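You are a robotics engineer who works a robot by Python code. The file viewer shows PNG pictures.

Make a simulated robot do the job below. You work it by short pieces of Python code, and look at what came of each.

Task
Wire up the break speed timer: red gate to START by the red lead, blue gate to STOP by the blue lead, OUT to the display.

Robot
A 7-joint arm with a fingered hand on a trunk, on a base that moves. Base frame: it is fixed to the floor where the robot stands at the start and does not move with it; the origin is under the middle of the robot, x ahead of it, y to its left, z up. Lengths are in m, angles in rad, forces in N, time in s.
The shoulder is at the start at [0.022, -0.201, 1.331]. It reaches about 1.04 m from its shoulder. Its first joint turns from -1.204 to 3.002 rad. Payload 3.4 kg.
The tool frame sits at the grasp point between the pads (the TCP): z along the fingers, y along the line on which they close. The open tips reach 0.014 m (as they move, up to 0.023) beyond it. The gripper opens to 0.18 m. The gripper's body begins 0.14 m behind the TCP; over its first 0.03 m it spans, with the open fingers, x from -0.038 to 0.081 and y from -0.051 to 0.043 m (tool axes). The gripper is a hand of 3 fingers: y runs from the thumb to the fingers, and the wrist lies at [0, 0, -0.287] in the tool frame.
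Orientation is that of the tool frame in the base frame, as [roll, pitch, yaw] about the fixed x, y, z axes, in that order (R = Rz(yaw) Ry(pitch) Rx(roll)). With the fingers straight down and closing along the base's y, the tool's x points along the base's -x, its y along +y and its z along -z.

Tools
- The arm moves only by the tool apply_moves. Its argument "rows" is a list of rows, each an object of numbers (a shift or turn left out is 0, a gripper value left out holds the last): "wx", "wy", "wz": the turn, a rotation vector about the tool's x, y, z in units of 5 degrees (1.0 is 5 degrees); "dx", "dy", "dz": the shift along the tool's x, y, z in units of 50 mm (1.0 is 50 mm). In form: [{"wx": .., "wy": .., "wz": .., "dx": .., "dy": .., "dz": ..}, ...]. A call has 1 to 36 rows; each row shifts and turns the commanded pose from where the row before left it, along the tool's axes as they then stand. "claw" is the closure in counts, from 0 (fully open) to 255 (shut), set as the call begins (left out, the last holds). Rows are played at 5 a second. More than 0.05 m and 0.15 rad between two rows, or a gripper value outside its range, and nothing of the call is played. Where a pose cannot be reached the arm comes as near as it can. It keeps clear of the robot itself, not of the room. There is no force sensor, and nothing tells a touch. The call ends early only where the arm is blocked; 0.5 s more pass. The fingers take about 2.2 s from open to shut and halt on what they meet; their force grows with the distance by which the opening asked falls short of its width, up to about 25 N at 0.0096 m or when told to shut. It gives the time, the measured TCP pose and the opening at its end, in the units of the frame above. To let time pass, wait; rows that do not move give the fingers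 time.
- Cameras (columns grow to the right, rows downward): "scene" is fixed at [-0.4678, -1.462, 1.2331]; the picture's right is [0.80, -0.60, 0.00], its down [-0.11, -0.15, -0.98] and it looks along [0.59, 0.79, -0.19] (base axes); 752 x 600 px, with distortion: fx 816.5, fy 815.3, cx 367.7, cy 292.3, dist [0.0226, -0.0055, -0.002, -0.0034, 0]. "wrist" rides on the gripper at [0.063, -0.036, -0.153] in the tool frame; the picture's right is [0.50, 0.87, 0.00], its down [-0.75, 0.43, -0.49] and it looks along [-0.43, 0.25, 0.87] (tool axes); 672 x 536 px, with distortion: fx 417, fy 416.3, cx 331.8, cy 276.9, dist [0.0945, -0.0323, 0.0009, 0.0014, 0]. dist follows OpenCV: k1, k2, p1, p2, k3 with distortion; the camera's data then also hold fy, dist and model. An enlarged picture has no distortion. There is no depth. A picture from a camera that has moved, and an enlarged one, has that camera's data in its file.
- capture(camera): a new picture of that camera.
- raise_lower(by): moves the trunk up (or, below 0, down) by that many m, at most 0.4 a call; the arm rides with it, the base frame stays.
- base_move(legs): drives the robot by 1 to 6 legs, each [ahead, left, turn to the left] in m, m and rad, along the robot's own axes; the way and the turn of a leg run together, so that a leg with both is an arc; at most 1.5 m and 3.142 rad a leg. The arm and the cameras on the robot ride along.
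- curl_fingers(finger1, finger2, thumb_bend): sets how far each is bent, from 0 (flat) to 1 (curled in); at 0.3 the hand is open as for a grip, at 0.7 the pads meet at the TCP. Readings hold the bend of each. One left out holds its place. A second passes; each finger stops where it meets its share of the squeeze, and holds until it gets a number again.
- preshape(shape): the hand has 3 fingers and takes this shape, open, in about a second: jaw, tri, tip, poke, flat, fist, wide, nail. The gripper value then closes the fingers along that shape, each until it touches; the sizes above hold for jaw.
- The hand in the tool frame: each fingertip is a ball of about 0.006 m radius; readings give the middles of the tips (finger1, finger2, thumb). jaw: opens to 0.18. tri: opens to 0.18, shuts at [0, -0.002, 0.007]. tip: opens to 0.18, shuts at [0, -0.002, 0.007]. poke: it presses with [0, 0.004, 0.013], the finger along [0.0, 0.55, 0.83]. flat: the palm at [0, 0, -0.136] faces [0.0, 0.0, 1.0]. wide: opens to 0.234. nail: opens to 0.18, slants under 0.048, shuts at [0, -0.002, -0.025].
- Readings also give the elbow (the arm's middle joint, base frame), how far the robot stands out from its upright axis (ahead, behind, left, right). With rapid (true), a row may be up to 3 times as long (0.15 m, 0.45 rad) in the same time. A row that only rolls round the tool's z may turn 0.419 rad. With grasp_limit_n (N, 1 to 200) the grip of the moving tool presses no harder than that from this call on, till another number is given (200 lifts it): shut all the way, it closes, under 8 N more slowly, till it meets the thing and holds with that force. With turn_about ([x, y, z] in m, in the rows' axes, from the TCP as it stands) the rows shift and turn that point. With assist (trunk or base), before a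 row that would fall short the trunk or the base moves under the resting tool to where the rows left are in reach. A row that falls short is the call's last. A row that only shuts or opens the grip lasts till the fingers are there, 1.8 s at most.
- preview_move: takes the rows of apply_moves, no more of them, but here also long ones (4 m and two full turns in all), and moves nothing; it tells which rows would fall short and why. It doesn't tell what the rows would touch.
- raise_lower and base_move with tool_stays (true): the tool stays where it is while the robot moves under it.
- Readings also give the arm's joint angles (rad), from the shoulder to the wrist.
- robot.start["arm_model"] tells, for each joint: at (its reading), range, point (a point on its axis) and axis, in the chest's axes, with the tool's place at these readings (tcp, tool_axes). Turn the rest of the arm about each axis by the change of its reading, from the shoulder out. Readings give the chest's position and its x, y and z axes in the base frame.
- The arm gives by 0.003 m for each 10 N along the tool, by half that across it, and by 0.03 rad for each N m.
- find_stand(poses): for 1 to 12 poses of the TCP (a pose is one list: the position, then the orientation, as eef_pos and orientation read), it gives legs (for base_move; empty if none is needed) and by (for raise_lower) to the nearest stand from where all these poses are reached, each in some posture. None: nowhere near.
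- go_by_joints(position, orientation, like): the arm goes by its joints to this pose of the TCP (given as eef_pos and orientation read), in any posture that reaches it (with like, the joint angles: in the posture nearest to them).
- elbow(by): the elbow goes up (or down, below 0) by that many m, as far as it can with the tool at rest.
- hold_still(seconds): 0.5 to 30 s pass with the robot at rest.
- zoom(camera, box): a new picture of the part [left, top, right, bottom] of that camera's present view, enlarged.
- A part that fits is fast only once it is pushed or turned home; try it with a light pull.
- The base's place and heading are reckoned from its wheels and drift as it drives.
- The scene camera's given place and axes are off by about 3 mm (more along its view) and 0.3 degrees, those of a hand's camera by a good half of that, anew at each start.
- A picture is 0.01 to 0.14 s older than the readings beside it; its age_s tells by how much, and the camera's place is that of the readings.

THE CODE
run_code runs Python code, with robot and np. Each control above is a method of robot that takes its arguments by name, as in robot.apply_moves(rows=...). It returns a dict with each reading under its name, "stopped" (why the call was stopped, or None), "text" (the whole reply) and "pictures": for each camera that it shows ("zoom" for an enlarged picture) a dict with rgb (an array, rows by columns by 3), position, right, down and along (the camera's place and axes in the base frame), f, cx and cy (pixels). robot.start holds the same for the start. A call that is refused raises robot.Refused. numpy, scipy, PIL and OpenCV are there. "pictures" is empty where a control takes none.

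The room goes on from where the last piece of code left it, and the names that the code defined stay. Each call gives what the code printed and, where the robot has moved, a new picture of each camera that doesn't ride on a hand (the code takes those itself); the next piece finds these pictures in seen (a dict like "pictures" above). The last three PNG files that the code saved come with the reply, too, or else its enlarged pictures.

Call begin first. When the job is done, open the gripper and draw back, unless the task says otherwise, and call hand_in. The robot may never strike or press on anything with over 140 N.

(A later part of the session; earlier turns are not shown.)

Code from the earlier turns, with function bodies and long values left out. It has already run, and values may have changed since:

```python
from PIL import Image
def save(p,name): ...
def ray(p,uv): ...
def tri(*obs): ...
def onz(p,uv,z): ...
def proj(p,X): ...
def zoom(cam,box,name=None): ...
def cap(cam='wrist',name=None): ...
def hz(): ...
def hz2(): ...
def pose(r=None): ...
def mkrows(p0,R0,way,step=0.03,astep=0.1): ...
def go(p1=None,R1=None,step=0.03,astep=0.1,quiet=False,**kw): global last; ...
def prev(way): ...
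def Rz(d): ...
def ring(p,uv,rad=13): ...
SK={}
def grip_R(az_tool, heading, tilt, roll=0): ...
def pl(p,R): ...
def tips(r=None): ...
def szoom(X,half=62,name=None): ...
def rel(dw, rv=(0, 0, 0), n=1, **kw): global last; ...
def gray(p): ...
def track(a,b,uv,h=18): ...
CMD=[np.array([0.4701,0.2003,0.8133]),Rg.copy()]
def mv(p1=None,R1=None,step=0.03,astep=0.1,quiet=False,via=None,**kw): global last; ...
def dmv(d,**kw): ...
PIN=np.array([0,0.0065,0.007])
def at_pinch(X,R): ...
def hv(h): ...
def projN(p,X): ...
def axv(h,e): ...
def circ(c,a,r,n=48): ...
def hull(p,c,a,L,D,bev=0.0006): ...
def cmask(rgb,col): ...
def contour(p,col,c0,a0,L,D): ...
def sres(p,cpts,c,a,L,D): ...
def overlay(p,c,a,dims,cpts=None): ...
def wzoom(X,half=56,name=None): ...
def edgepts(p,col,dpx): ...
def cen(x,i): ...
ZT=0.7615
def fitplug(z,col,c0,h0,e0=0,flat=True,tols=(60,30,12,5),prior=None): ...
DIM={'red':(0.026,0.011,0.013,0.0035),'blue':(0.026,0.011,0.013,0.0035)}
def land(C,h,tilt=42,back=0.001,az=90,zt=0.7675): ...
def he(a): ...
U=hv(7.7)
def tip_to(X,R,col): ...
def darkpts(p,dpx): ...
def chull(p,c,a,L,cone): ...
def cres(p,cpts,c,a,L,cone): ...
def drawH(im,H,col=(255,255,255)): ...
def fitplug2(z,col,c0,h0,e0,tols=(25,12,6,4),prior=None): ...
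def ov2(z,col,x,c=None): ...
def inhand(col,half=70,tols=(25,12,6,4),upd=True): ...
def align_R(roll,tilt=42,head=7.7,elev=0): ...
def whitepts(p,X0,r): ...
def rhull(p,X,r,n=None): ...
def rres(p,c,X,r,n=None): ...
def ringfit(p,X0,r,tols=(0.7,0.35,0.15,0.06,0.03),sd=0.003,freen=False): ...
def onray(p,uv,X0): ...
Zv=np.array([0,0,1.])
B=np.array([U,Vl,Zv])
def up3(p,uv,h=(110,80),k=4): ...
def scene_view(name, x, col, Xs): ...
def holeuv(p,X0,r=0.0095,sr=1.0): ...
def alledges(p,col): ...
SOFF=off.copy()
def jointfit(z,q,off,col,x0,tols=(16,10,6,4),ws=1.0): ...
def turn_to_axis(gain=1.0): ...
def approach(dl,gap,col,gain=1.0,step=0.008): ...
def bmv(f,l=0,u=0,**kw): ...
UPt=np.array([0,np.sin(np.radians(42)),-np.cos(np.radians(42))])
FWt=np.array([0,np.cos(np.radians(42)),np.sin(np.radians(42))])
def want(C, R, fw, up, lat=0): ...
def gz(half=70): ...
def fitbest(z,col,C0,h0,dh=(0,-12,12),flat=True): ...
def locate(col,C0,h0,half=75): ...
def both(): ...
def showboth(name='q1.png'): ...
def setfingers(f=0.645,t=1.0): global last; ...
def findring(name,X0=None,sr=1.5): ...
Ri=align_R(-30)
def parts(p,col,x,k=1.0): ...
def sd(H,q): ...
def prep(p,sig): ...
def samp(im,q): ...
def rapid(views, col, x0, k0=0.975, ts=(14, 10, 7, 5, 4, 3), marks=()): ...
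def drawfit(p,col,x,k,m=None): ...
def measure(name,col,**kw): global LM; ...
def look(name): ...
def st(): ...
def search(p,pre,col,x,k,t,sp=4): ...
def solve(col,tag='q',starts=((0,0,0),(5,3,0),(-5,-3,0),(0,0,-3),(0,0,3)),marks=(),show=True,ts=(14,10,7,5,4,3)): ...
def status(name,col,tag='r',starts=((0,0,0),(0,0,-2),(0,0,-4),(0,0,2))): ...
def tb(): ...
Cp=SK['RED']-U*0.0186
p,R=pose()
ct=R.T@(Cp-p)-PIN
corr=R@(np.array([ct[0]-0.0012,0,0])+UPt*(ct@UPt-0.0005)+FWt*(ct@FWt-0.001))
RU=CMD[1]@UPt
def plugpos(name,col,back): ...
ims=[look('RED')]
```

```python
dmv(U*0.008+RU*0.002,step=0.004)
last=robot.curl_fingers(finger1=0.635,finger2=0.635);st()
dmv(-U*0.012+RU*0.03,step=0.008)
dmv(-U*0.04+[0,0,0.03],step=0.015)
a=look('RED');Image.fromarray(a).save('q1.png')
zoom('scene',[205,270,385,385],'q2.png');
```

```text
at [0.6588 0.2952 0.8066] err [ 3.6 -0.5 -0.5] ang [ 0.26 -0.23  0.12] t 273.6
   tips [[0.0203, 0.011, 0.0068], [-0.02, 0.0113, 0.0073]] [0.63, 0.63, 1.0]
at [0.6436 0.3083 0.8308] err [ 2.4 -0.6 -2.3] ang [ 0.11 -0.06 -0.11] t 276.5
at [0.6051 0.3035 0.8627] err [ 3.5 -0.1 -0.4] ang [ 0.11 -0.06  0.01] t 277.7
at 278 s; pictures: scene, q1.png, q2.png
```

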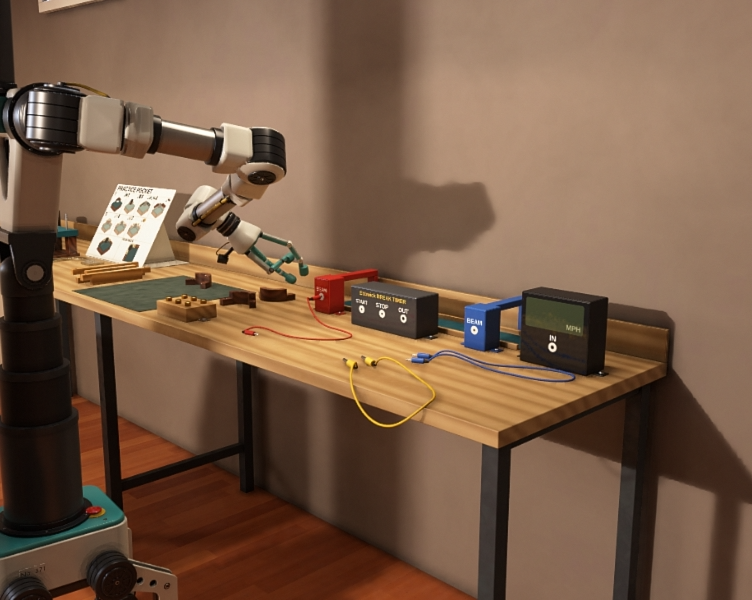

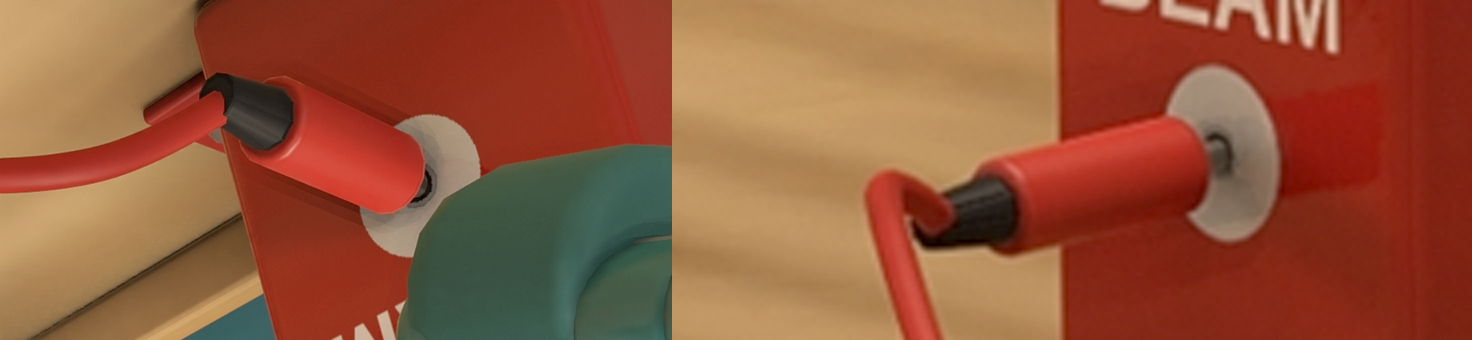

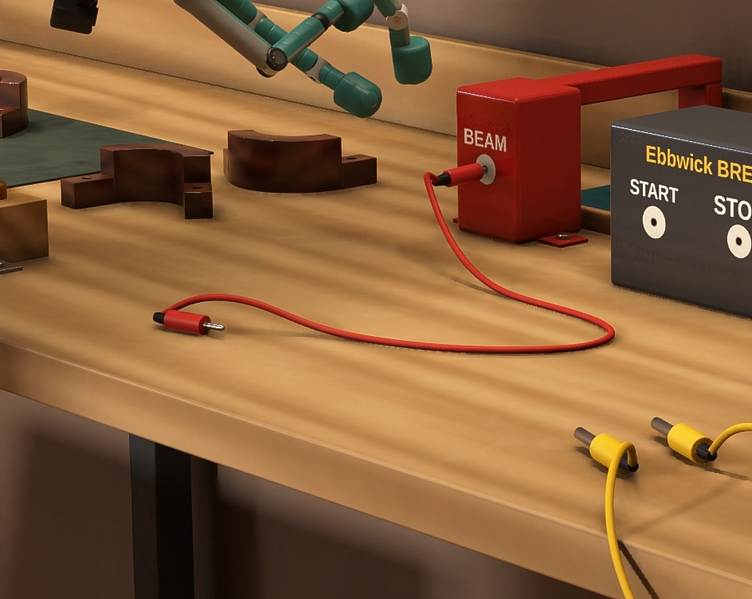

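```python
CMD[0]=CMD[0]+np.array([0.002,0,-0.001])
setfingers(0.645,1.0)
Rg=grip_R(90,-60,42);T=at_pinch([0.43,0.195,0.82],Rg)
prev([([0.5,0.24,0.88],grip_R(90,-20,35)),(T,Rg),(T-[0,0,0.055],Rg),(tip_to(SK['START']-U*0.02,Ri,'red'),Ri)])
mv(T,Rg,via=[([0.5,0.24,0.88],grip_R(90,-20,35))])
print(last['joint angles'],last['elbow'])
wp=cap('wrist','q1.png')
```

```text
[0.64, 0.64, 1.0] [[0.0164, 0.0097, 0.0076], [-0.0182, 0.0109, 0.007], [0.0002, 0.0532, -0.0383]]
every row is in reach
fingertips at the last pose, as now bent (base frame): [[0.631, 0.118, 0.798], [0.635, 0.088, 0.816], [0.63, 0.135, 0.861]]
at [0.4229 0.2032 0.8224] err [-2.3 -0.   1.5] ang [ 0.06 -0.16  0.14] t 283.3
[1.337, 0.291, -1.984, 2.082, 0.955, -2.016, 2.953] [0.3518, 0.0189, 1.1395]
at 283 s; pictures: scene, q1.png
```

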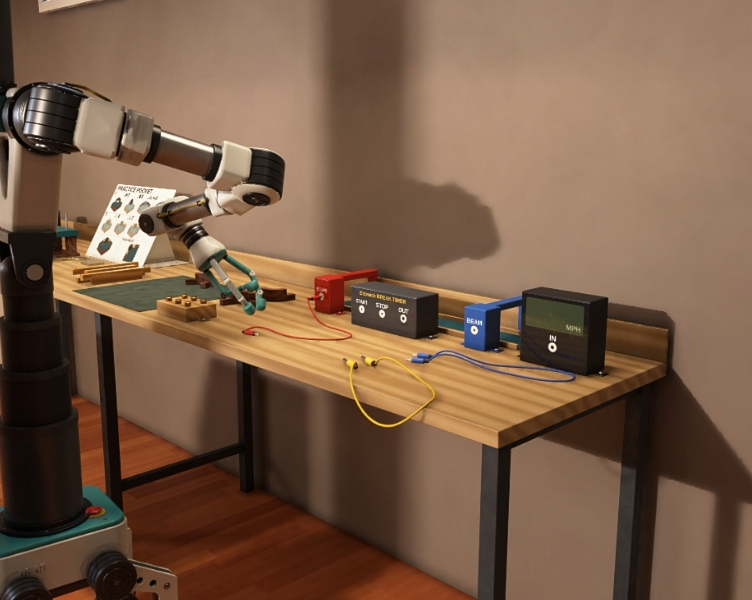

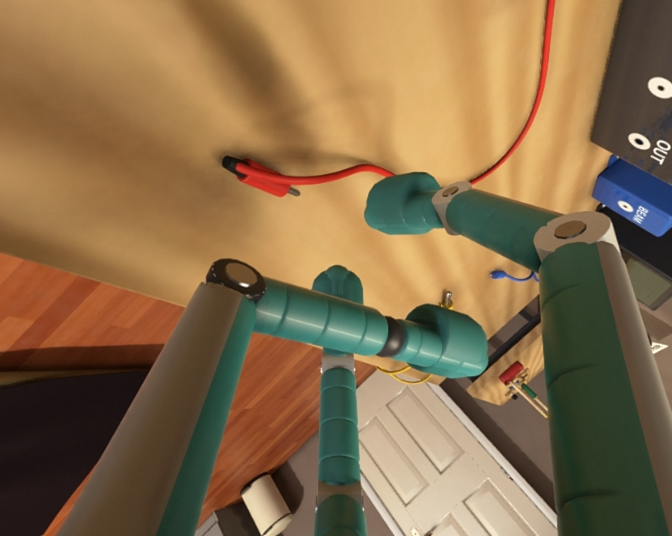

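```python
def basemove(leg):
    global last
    p0,R0=pose();e=p0-CMD[0]
    last=robot.base_move(legs=[leg],tool_stays=True);print(last['stopped'],last['robot x, y, heading'],last['eef_pos'],last['joint angles'],last['elbow'])
    p,R=pose();CMD[0]=p.copy()
basemove([0.0,0.15,0.0])
wp=cap('wrist')
C=onz(wp,(266,181),0.767);d=onz(wp,(298,194),0.767)-onz(wp,(227,162),0.767);h=he(d)[0];print(C,h)
x,r,z,c=locate('red',C,h);print(x,r)
Image.fromarray(overlay(z,x[:3],axv(x[3],x[4]),DIM['red'],c)).save('q1.png')
```

```text
None [-0.0415, 0.4536, -0.001] [0.4241, 0.2048, 0.8229] [1.412, 0.67, -2.136, 2.271, 0.747, -1.878, 2.826] [0.2995, 0.0348, 1.1752]
[0.4249 0.1999 0.767 ] -69.02951908038845
[  0.4249   0.2005   0.7671 -68.5958   0.0161] 0.43839475062453914
at 287 s; pictures: scene, q1.png
```

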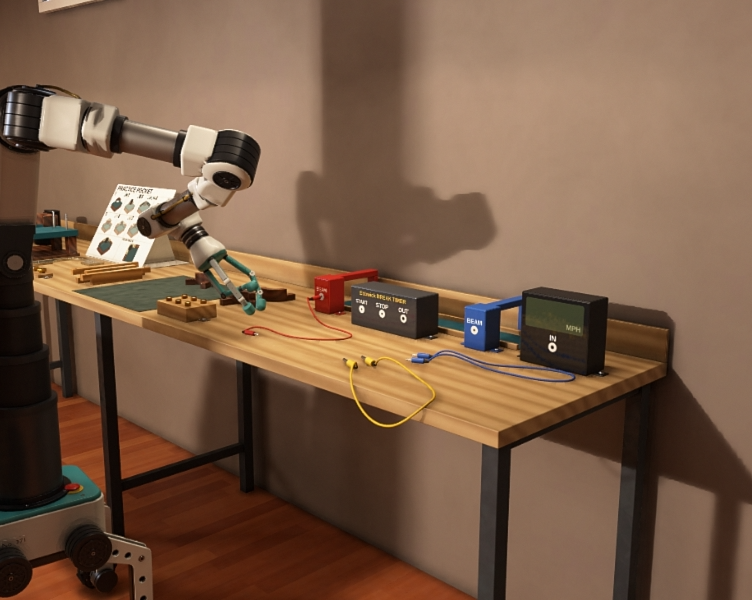

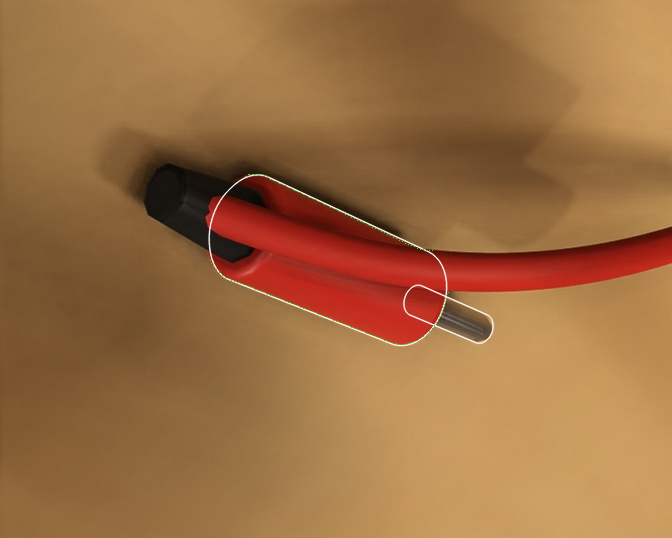

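```python
def pick(col,C,h,back=0.002,F=12,zt=0.767,tilt=42,lift=0.010,show='q1.png'):
    global last
    R=grip_R(90,h,tilt)
    mv(at_pinch(np.r_[C[:2]-hv(h)[:2]*0.003,0.79],R),R,step=0.015,quiet=True)
    x,r,z,c=locate(col,C,h);print('seen',x,round(r,2))
    if np.linalg.norm(x[:2]-C[:2])<0.006 and abs(x[3]-h)<8: C,h=x[:3].copy(),x[3]
    land(C,h,tilt=tilt,back=back,zt=zt)
    x,r,z,c=locate(col,C,h);p,R=pose();ct=R.T@(x[:3]-p)-PIN
    print(x,round(r,2),'lat %.1f fw %.1f up %.1f'%(ct[0]*1e3,ct@FWt*1e3,ct@UPt*1e3),tips()[:2,2])
    ims=[overlay(z,x[:3],axv(x[3],x[4]),DIM[col],c)]
    dl=ct[0]-0.0008;df=ct@FWt-back;dz=zt-0.0003-p[2]
    if max(abs(dl),abs(df))<0.005 and (abs(dl)>0.0009 or abs(df)>0.002 or abs(dz)>0.0009):
        dmv(R[:,0]*dl+hv(h)*df+[0,0,dz]);print(tips()[:2,2])
    last=robot.apply_moves(rows=[{}],grasp_limit_n=F)
    last=robot.curl_fingers(finger1=0.75,finger2=0.75);st();ims.append(gz()['rgb'])
    dmv([0,0,lift],step=0.003);st();ims.append(gz()['rgb'])
    Image.fromarray(np.hstack(ims)).resize((1350,360)).save(show)
    f=np.array(last['fingertips']);return f[0,0]-f[1,0]>DIM[col][1]+0.005
C=x[:3].copy();h=x[3]
prev([(at_pinch(C,grip_R(90,h,42)),grip_R(90,h,42))])
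ok=pick('red',C,h);print(ok,last['joint angles'])
```

```text
every row is in reach
fingertips at the last pose, as now bent (base frame): [[0.442, 0.203, 0.768], [0.41, 0.191, 0.768], [0.427, 0.195, 0.83]]
seen [  0.4255   0.1982   0.7661 -68.8446   0.0129] 0.33
at [0.4217 0.2084 0.7688] err [ 0.7 -1.4  0.1] ang [0.16 0.12 0.22] t 290.3
[  0.4251   0.1988   0.7674 -68.5267  -0.0106] 0.58 lat -0.3 fw 0.7 up -0.5 [0.7696 0.7709]
at [0.421  0.2105 0.7657] err [ 1.6 -0.1 -0.9] ang [0.2  0.02 0.22] t 290.9
[0.7674 0.7674]
   tips [[0.0128, 0.0069, 0.0062], [-0.012, 0.0077, 0.0068]] [0.67, 0.67, 1.0]
at [0.4196 0.2094 0.7749] err [ 0.2 -1.2 -1.7] ang [0.18 0.07 0.22] t 293.7
   tips [[0.0152, 0.0054, 0.006], [-0.0097, 0.0044, 0.0056]] [0.66, 0.68, 1.0]
True [1.316, 0.597, -2.093, 2.122, 0.808, -1.874, 2.932]
at 294 s; pictures: scene, q1.png
```

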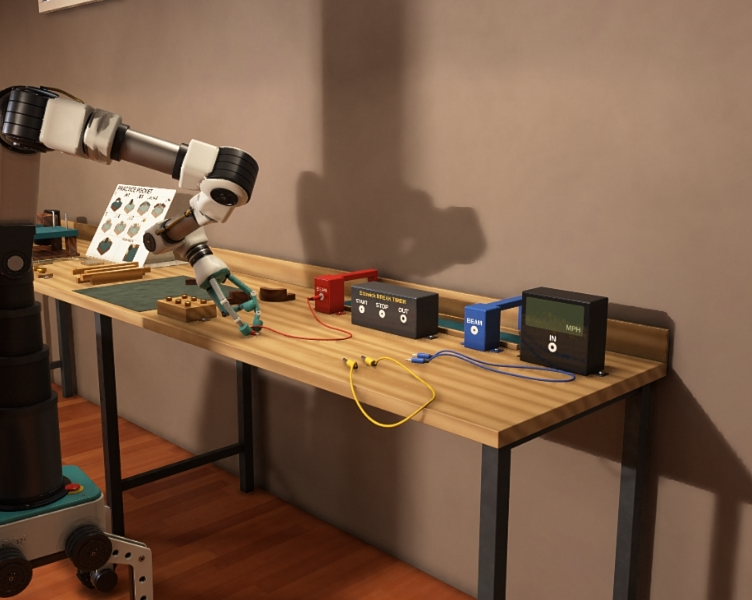

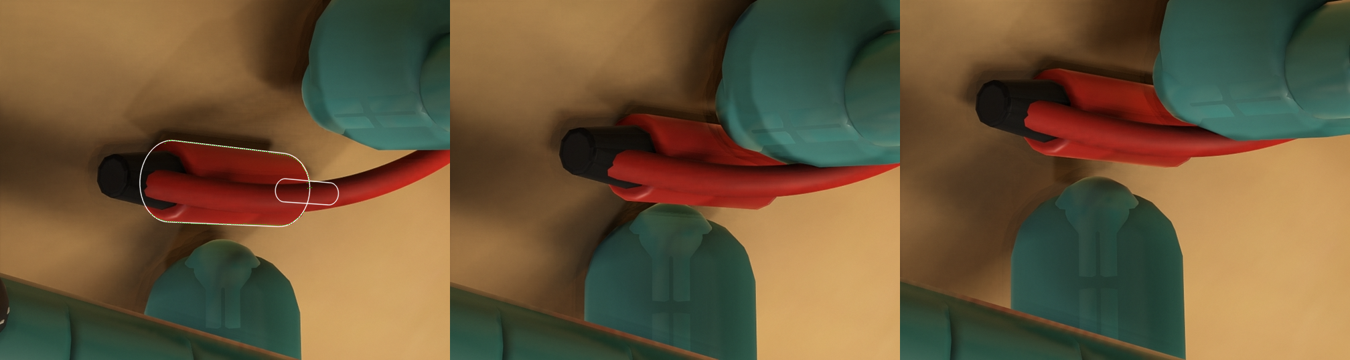

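```python
ims=[];ss_=[]
both();dmv([0,0,0.015],step=0.004);st();both();showboth()
```

```text
at [0.4192 0.2089 0.7896] err [-0.2 -1.7 -2. ] ang [0.16 0.12 0.22] t 295.0
   tips [[0.0152, 0.0054, 0.006], [-0.0097, 0.0044, 0.0056]] [0.66, 0.68, 1.0]
at 295 s; pictures: scene, q1.png
```

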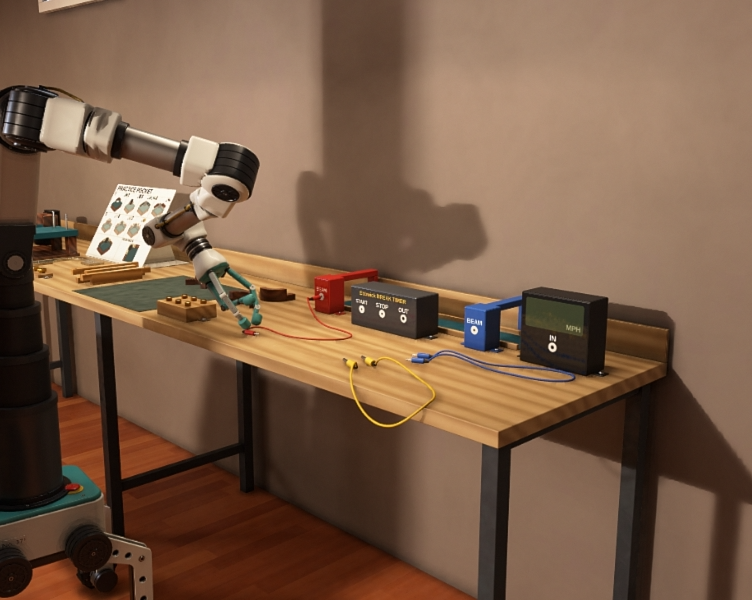

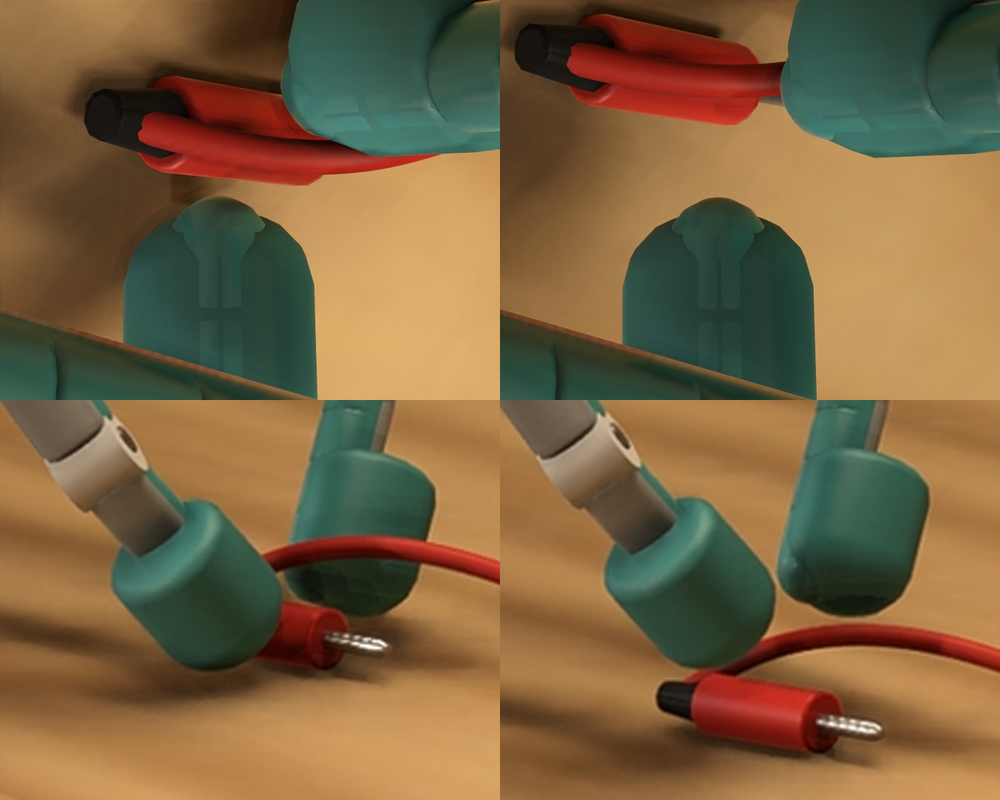

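```python
def gap(): f=np.array(last['fingertips']);return np.linalg.norm(f[0]-f[1])
def reopen(f=0.645):
    global last
    last=robot.apply_moves(rows=[{}],grasp_limit_n=25)
    last=robot.curl_fingers(finger1=f-0.03,finger2=f-0.03);last=robot.curl_fingers(finger1=f,finger2=f)
def pick(col,C,h,back=0.002,F=12,zt=0.7675,tilt=42,lift=0.010,show='q1.png'):
    global last
    R=grip_R(90,h,tilt)
    mv(at_pinch(np.r_[C[:2]-hv(h)[:2]*0.003,0.79],R),R,step=0.015,quiet=True)
    x,r,z,c=locate(col,C,h);print('seen',x,round(r,2))
    if np.linalg.norm(x[:2]-C[:2])<0.006 and abs(x[3]-h)<8: C,h=x[:3].copy(),x[3]
    land(C,h,tilt=tilt,back=back,zt=zt)
    x,r,z,c=locate(col,C,h);p,R=pose();ct=R.T@(x[:3]-p)-PIN
    print(x,round(r,2),'lat %.1f fw %.1f up %.1f'%(ct[0]*1e3,ct@FWt*1e3,ct@UPt*1e3),tips()[:2,2])
    ims=[overlay(z,x[:3],axv(x[3],x[4]),DIM[col],c)]
    dl=ct[0]-0.0008;df=ct@FWt-back;dz=zt-0.0003-p[2]
    if max(abs(dl),abs(df))<0.005 and (abs(dl)>0.001 or abs(df)>0.002 or abs(dz)>0.001):
        dmv(R[:,0]*dl+hv(h)*df+[0,0,dz*0.7]);print(tips()[:2,2])
    last=robot.apply_moves(rows=[{}],grasp_limit_n=F)
    for i in range(3):
        last=robot.curl_fingers(finger1=0.75,finger2=0.75);st()
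        if gap()<DIM[col][1]+0.0098:break
    ims.append(gz()['rgb'])
    dmv([0,0,lift],step=0.003);st();ims.append(gz()['rgb'])
    Image.fromarray(np.hstack(ims)).resize((1350,360)).save(show)
    return DIM[col][1]+0.005<gap()<DIM[col][1]+0.0105
reopen()
ok=pick('red',np.array([0.4251,0.1988,0.767]),-68.5);print(ok)
```

```text
seen [  0.4266   0.2006   0.765  -69.1765   0.0021] 0.41
at [0.4213 0.211  0.7687] err [-0.9 -1.4 -0.6] ang [0.16 0.12 0.15] t 300.3
[  0.4245   0.2005   0.7657 -68.7622   0.0045] 0.46 lat -0.8 fw 1.5 up -2.1 [0.7705 0.7704]
at [0.4201 0.2128 0.7666] err [-0.4  0.5 -1.6] ang [0.27 0.16 0.15] t 300.8
[0.7684 0.7683]
   tips [[0.0085, 0.0044, 0.0053], [-0.0093, 0.0042, 0.0035]] [0.69, 0.69, 1.0]
at [0.4201 0.2135 0.7781] err [-0.4  1.2 -0.1] ang [0.27 0.16 0.15] t 303.3
   tips [[0.0094, 0.0029, 0.0057], [-0.0099, 0.0028, 0.0035]] [0.69, 0.69, 1.0]
True
at 303 s; pictures: scene, q1.png
```

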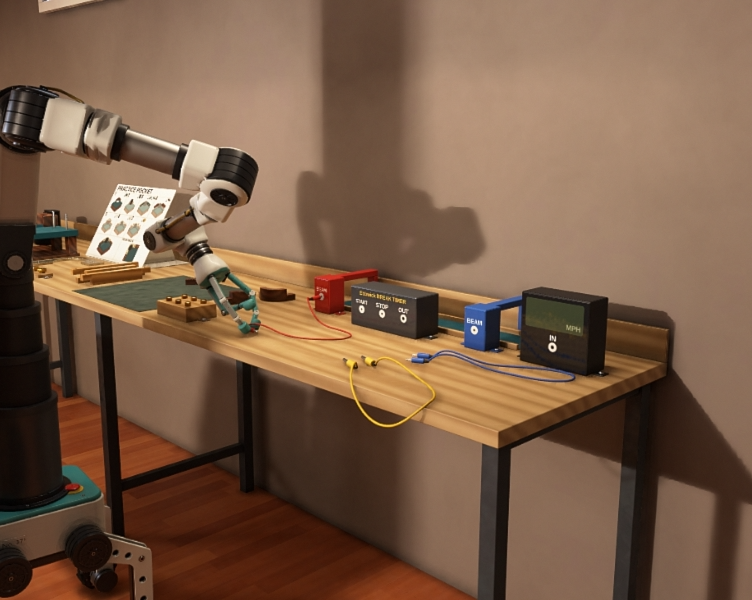

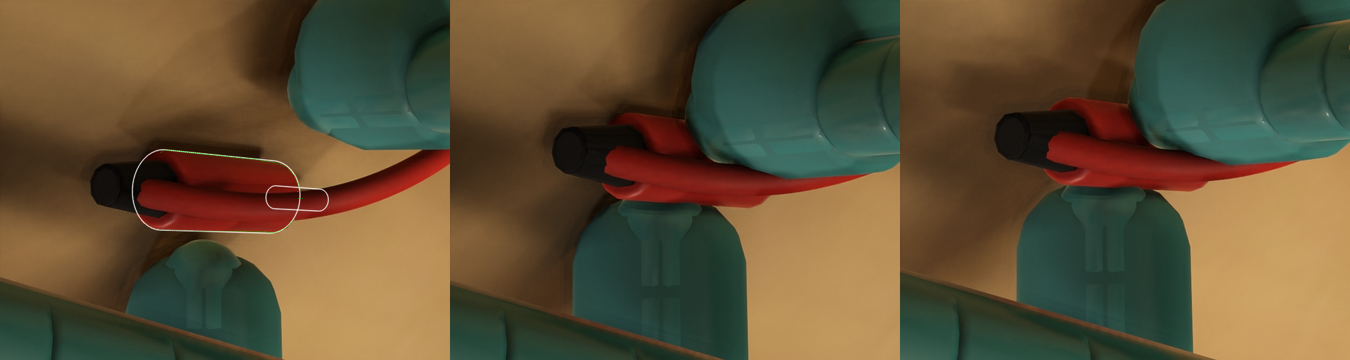

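```python
R2=grip_R(90,-60,42)
mv([0.44,0.0,0.787],R2,step=0.015,via=[([0.41,0.12,0.79],CMD[1])]);st()
ims=[];ss_=[];both();showboth()
zoom('scene',[215,270,395,395],'q2.png');
```

```text
at [ 0.4422 -0.0006  0.7855] err [ 2.2 -0.6 -1.5] ang [ 0.13 -0.06  0.19] t 307.1
   tips [[0.0094, 0.0029, 0.0057], [-0.0099, 0.0028, 0.0035]] [0.69, 0.69, 1.0]
at 307 s; pictures: scene, q1.png, q2.png
```

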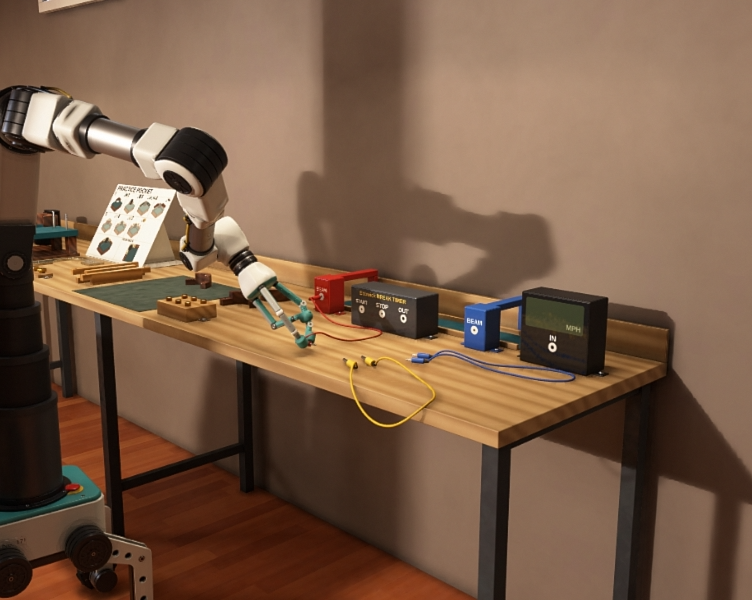

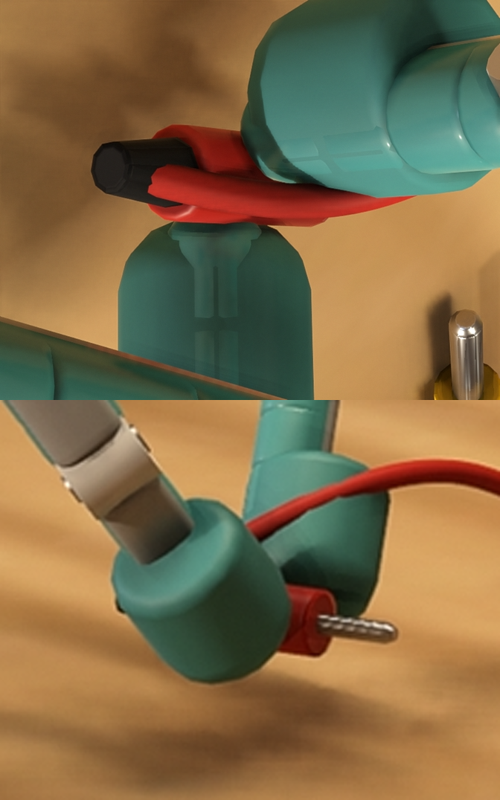

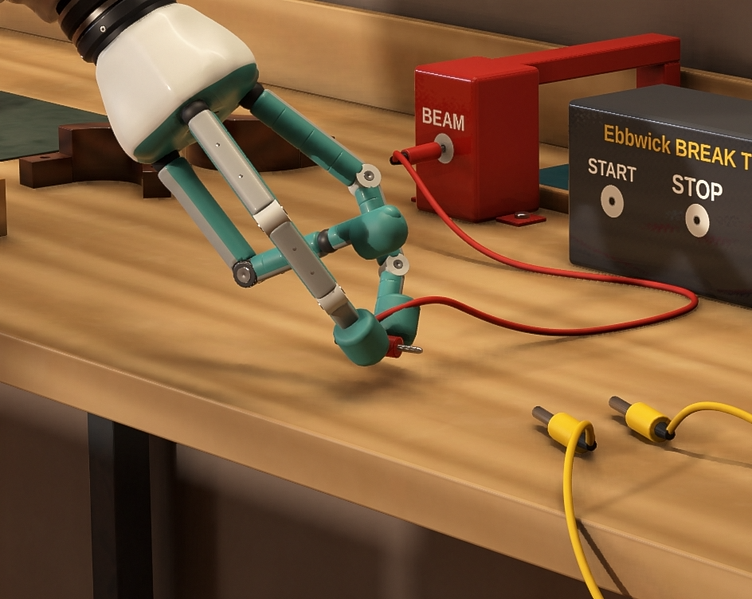

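```python
print(last['joint angles'])
R2=grip_R(90,-85,42)
prev([([0.425,-0.01,0.771],R2)])
mv([0.425,-0.01,0.772],R2,step=0.006,astep=0.06);st();print(last['joint angles'])
last=robot.apply_moves(rows=[{}],grasp_limit_n=25)
last=robot.curl_fingers(finger1=0.63,finger2=0.63)
dmv([0,0,0.05],step=0.008)
wp=cap('wrist','q1.png')
zoom('scene',[215,270,395,395],'q2.png');
```

```text
[1.285, 1.155, -2.089, 2.142, 0.396, -1.531, 2.431]
every row is in reach
fingertips at the last pose, as now bent (base frame): [[0.433, -0.014, 0.77], [0.414, -0.015, 0.771], [0.424, -0.023, 0.835]]
at [ 0.4263 -0.0086  0.771 ] err [ 1.3  1.4 -1. ] ang [0.12 0.24 0.27] t 309.1
   tips [[0.0089, 0.0031, 0.0039], [-0.0099, 0.0028, 0.0035]] [0.69, 0.69, 1.0]
[1.232, 1.023, -1.946, 1.997, 0.716, -1.714, 2.698]
at [ 0.4255 -0.0112  0.8198] err [ 0.5 -1.2 -2.2] ang [0.12 0.18 0.21] t 312.8
at 313 s; pictures: scene, q1.png, q2.png
```

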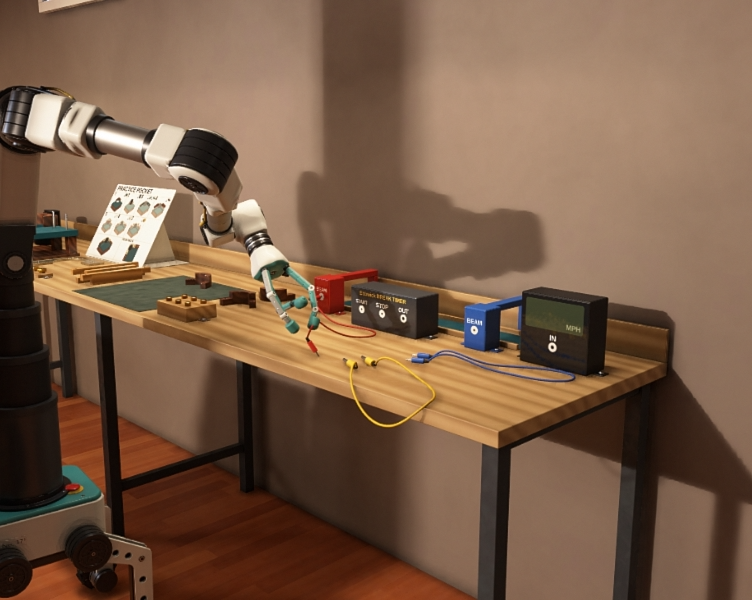

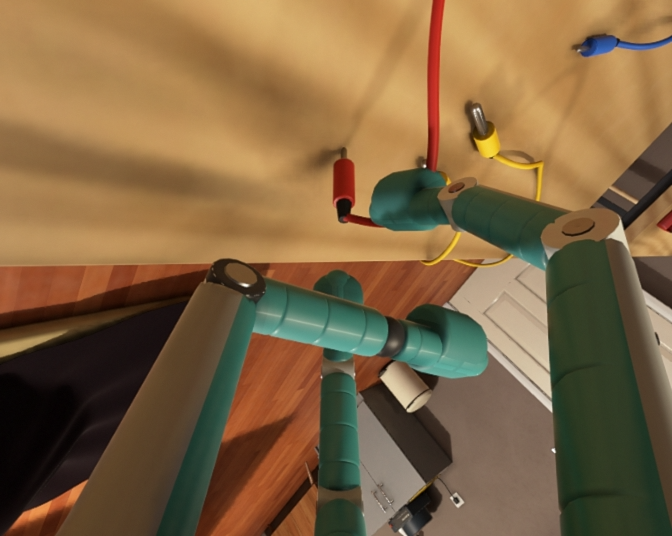

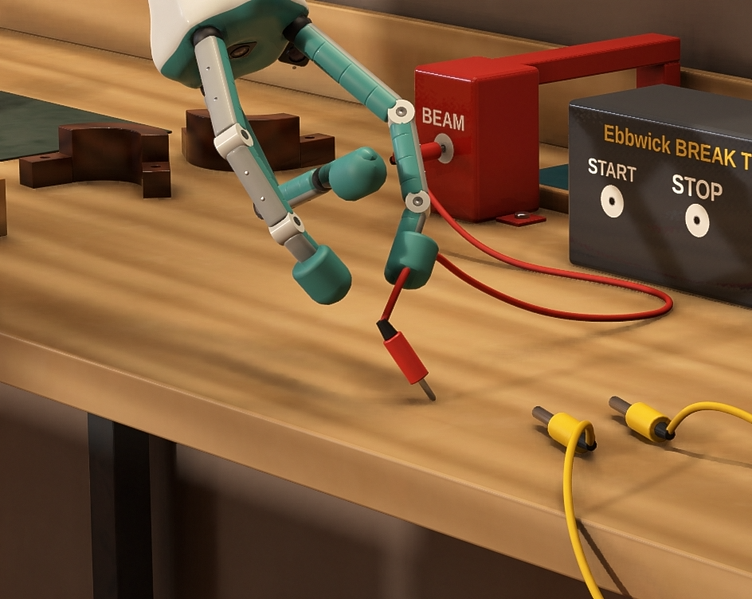

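```python
dmv([0.002,-0.005,-0.049],step=0.007)
dmv(-hv(-85)*0.05+[0.008,0,0],step=0.007)
zoom('scene',[215,270,395,395],'q2.png');
dmv(-hv(-85)*0.01+[0,0,0.04],step=0.01)
wp=cap('wrist','q1.png')
```

```text
at [ 0.4266 -0.0172  0.7703] err [-0.4 -2.2 -2.7] ang [0.06 0.29 0.16] t 315.7
at [0.4313 0.034  0.7707] err [ 0.7 -0.8 -2.3] ang [0.06 0.29 0.16] t 317.7
at [0.4292 0.044  0.8118] err [-0.6 -0.8 -1.2] ang [0.06 0.29 0.16] t 319.1
at 319 s; pictures: scene, q2.png, q1.png
```

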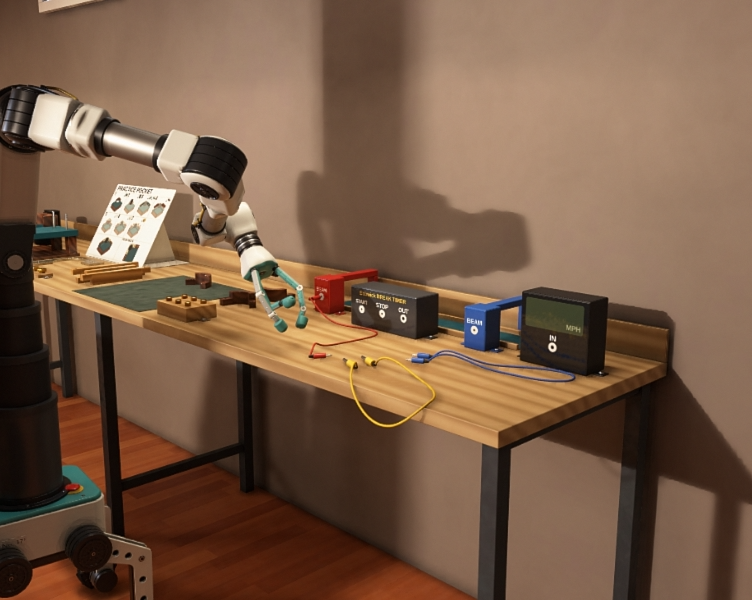

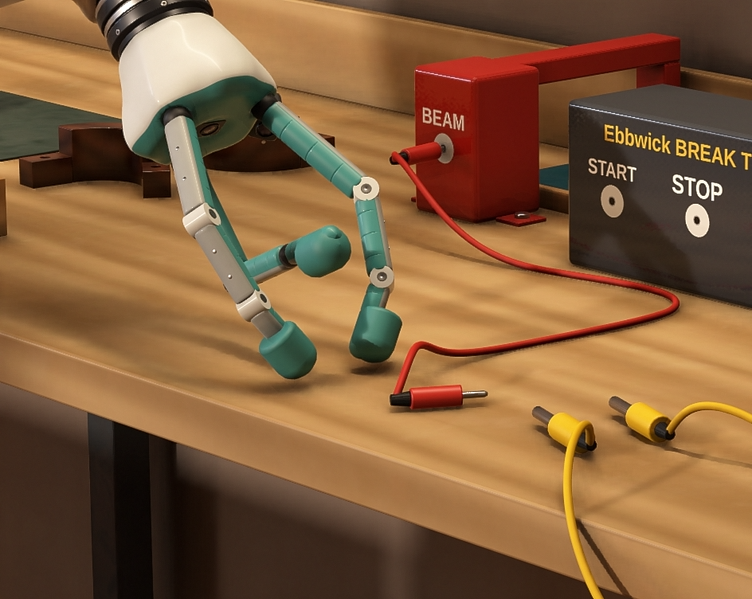

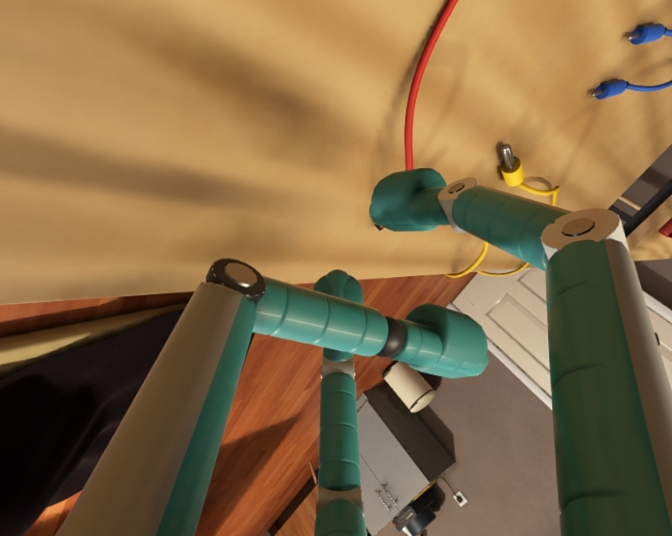

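```python
def sonz(z,uv,zz=0.767): return onz(z,uv,zz+SOFF[2])-SOFF
zz=zoom('scene',[215,270,395,395]);C=sonz(zz,(436,397));d=sonz(zz,(487,394))-sonz(zz,(392,401));print(C,he(d))
Rg=grip_R(90,-25,42)
mv(at_pinch([C[0]+0.008,C[1],0.825],Rg),Rg,via=[(CMD[0]+[0,0,0.02],CMD[1])])
wp=cap('wrist','q1.png')
```

```text
[ 0.4373 -0.0683  0.767 ] (np.float64(-21.153606254056214), np.float64(0.0))
at [ 0.4371 -0.0656  0.8238] err [ 0.4 -1.3 -2.1] ang [0.14 0.16 0.26] t 322.1
at 322 s; pictures: scene, q1.png
```

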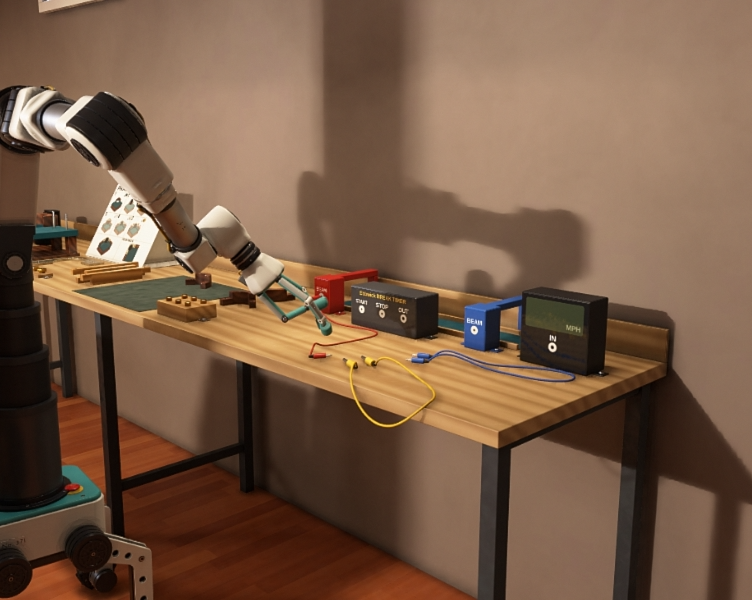

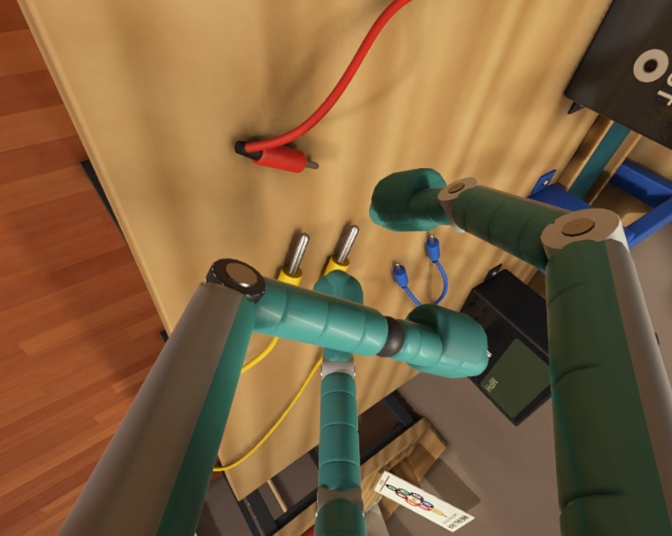

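```python
C=onz(wp,(283,159),0.767);x,r,z,c=locate('red',C,-22);print(x,r);C=x[:3].copy();h=x[3]
zz2=dict(zz);zz2['position']=zz['position']-(sonz(zz,(436,397))*0+onray(zz,(436,397),C)-C)
pl_=np.array([(243,147),(262,146),(282,140),(303,127),(322,110),(338,87),(352,62),(370,35),(390,12)],float)
pl_=np.vstack([np.linspace(a,b,8) for a,b in zip(pl_[:-1],pl_[1:])])
Bp=np.array([hv(h),hv(h+90),Zv])
for uv in [(403,378),(409,360),(417,345),(435,350),(460,352)]:
    o=[tri((zz2,uv),(wp,q)) for q in pl_];i=np.argmin([a[1][0] for a in o]);print(uv,pl_[i],np.round(Bp@(o[i][0]-C)*1000,1),o[i][1])
```

```text
[  0.4489  -0.0617   0.767  -22.5079   0.0107] 0.4583828849730054
(403, 378) [270.5714 143.4286] [-15.4   8.4   8.7] [0.0001, 0.0001]
(409, 360) [300.     128.8571] [-9.9 19.9 14.9] [0.0001, 0.0001]
(417, 345) [344.      76.2857] [-1.1 45.2 15.8] [0.0, 0.0]
(435, 350) [378.5714  25.1429] [12.5 66.6  6.9] [0.0001, 0.0001]
(460, 352) [390.  12.] [25.4 73.5  1.1] [0.0027, 0.0027]
at 322 s; pictures: 794_zoom.png
```

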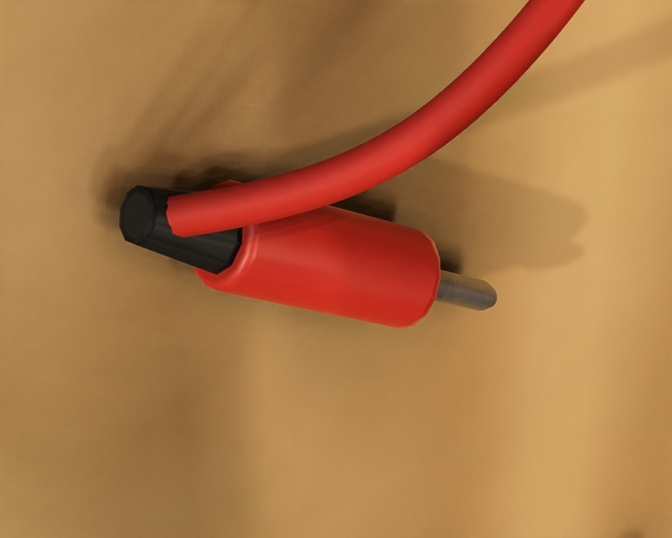

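```python
def pick(col,C,h,back=0.002,F=12,zt=0.7675,tilt=42,lift=0.010,show='q1.png',ahead=0.0):
    global last
    R=grip_R(90,h,tilt)
    mv(at_pinch(np.r_[C[:2]+hv(h)[:2]*(ahead-0.003),0.795],R),R,step=0.015,quiet=True)
    if ahead:
        mv(at_pinch(np.r_[C[:2]+hv(h)[:2]*(ahead-0.003),0.772],R),R,step=0.006,quiet=True)
        mv(at_pinch(np.r_[C[:2]-hv(h)[:2]*back,0.772],R),R,step=0.005,quiet=True)
    x,r,z,c=locate(col,C,h);print('seen',x,round(r,2))
    if np.linalg.norm(x[:2]-C[:2])<0.008 and abs(x[3]-h)<12: C,h=x[:3].copy(),x[3]
    land(C,h,tilt=tilt,back=back,zt=zt)
    x,r,z,c=locate(col,C,h);p,R=pose();ct=R.T@(x[:3]-p)-PIN
    print(x,round(r,2),'lat %.1f fw %.1f up %.1f'%(ct[0]*1e3,ct@FWt*1e3,ct@UPt*1e3),tips()[:2,2])
    ims=[overlay(z,x[:3],axv(x[3],x[4]),DIM[col],c)]
    dl=ct[0]-0.0005;df=ct@FWt-back;dz=zt-0.0003-p[2]
    if max(abs(dl),abs(df))<0.005 and (abs(dl)>0.001 or abs(df)>0.002 or abs(dz)>0.001):
        dmv(R[:,0]*dl+hv(h)*df+[0,0,dz*0.7]);print(tips()[:2,2])
    last=robot.apply_moves(rows=[{}],grasp_limit_n=F)
    for i in range(3):
        last=robot.curl_fingers(finger1=0.75,finger2=0.75);st()
        if gap()<DIM[col][1]+0.0098:break
    ims.append(gz()['rgb'])
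    dmv([0,0,lift],step=0.003);st();ims.append(gz()['rgb'])
    Image.fromarray(np.hstack(ims)).resize((1350,360)).save(show)
    return DIM[col][1]+0.005<gap()<DIM[col][1]+0.0105
reopen(0.648)
ok=pick('red',C,h,ahead=0.016,F=15);print(ok)
```

```text
seen [  0.4478  -0.0594   0.7677 -21.9721  -0.009 ] 0.37
at [ 0.4375 -0.0564  0.7693] err [ 1.8 -1.5 -1.1] ang [ 0.03 -0.23  0.04] t 330.6
[  0.4472  -0.0616   0.767  -22.2426  -0.0064] 0.6 lat -1.2 fw 1.5 up -1.5 [0.7705 0.7701]
at [ 0.4351 -0.0582  0.7688] err [ 0.6 -1.9 -0.2] ang [ 0.03 -0.23  0.04] t 331.3
[0.77   0.7696]
   tips [[0.0088, 0.0027, 0.0041], [-0.0088, 0.0037, 0.0056]] [0.69, 0.69, 1.0]
at [ 0.4357 -0.057   0.777 ] err [ 1.2 -0.7 -2. ] ang [ 0.1  -0.2  -0.02] t 333.7
   tips [[0.0088, 0.0027, 0.0041], [-0.009, 0.0023, 0.0049]] [0.69, 0.69, 1.0]
True
at 334 s; pictures: scene, q1.png
```

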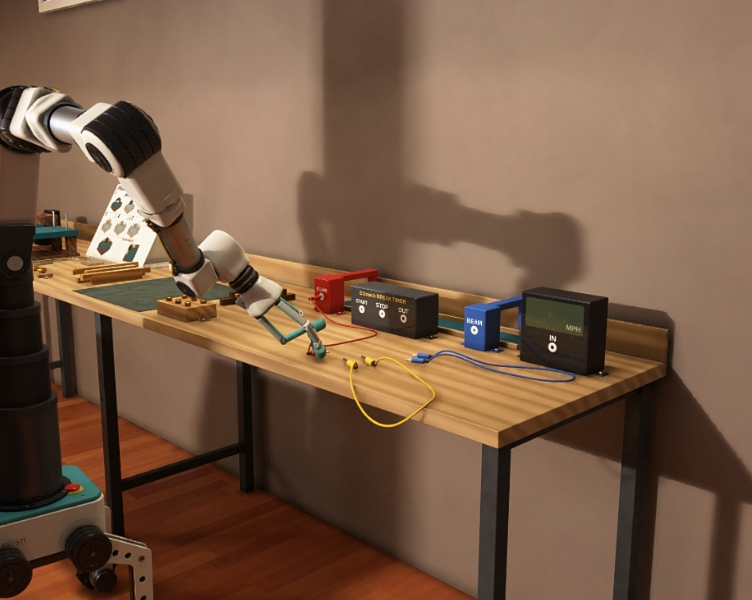

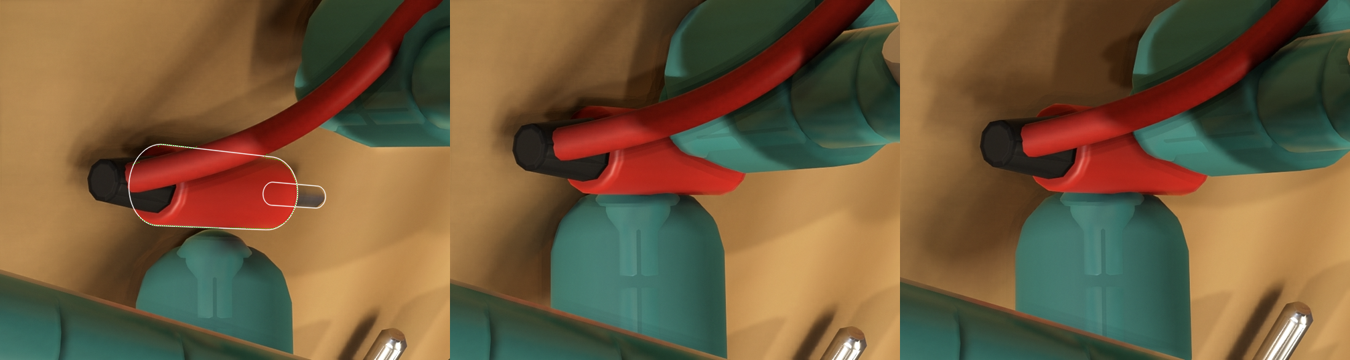

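```python
def repinch(col,h,F=12,zt=0.767,back=0.002,lift=0.01):
    global last
    p,R=pose();Cg=p+R@np.array([0,0.004,0.006]);Cg[2]=ZT+DIM[col][1]/2
    x,r,z,c=locate(col,Cg,h);ct=R.T@(x[:3]-p)-PIN
    print(x,round(r,2),'lat %.1f fw %.1f up %.1f'%(ct[0]*1e3,ct@FWt*1e3,ct@UPt*1e3),tips()[:2,2])
    ims=[overlay(z,x[:3],axv(x[3],x[4]),DIM[col],c)]
    dl=np.clip(ct[0]-0.0005,-0.003,0.003);df=np.clip(ct@FWt-back,-0.006,0.006)
    dmv(R[:,0]*dl+hv(h)*df+[0,0,zt-p[2]]);print(tips()[:2,2])
    if last['eef_pos'][2]>zt+0.0008: dmv([0,0,zt-last['eef_pos'][2]]);print(tips()[:2,2])
    last=robot.apply_moves(rows=[{}],grasp_limit_n=F)
    for i in range(3):
        last=robot.curl_fingers(finger1=0.75,finger2=0.75);st()
        if gap()<DIM[col][1]+0.0098:break
    ims.append(gz()['rgb'])
    dmv([0,0,lift],step=0.003);st();ims.append(gz()['rgb']);print('gap',gap())
    Image.fromarray(np.hstack(ims)).resize((1350,360)).save('q1.png')
dmv([0,0,-0.009],step=0.003)
last=robot.apply_moves(rows=[{}],grasp_limit_n=25);last=robot.curl_fingers(finger1=0.645,finger2=0.645);st()
repinch('red',-22,F=13,zt=0.7668)
```

```text
at [ 0.4353 -0.0568  0.7701] err [ 0.8 -0.5  0.1] ang [ 0.03 -0.23  0.15] t 334.8
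   tips [[0.0174, 0.0098, 0.006], [-0.0172, 0.01, 0.0075]] [0.64, 0.64, 1.0]
[  0.4444  -0.0579   0.7671 -22.4931  -0.0055] 0.36 lat 2.8 fw -0.4 up -0.9 [0.771  0.7699]
at [ 0.4347 -0.0533  0.7678] err [ 1.5 -0.1 -0.2] ang [-0.04 -0.26  0.15] t 336.9
[0.77  0.769]
at [ 0.4343 -0.0525  0.7659] err [ 1.1  0.7 -1.1] ang [-0.04 -0.26  0.15] t 337.3
[0.7681 0.7671]
   tips [[0.0101, 0.0037, 0.0047], [-0.0097, 0.0049, 0.0042]] [0.69, 0.69, 1.0]
at [ 0.4357 -0.053   0.7754] err [ 2.5  0.2 -1.6] ang [ 0.08 -0.25  0.1 ] t 339.8
   tips [[0.0104, 0.0022, 0.0038], [-0.0087, 0.0025, 0.0037]] [0.69, 0.69, 1.0]
gap 0.01910261762167688
at 340 s; pictures: scene, q1.png
```

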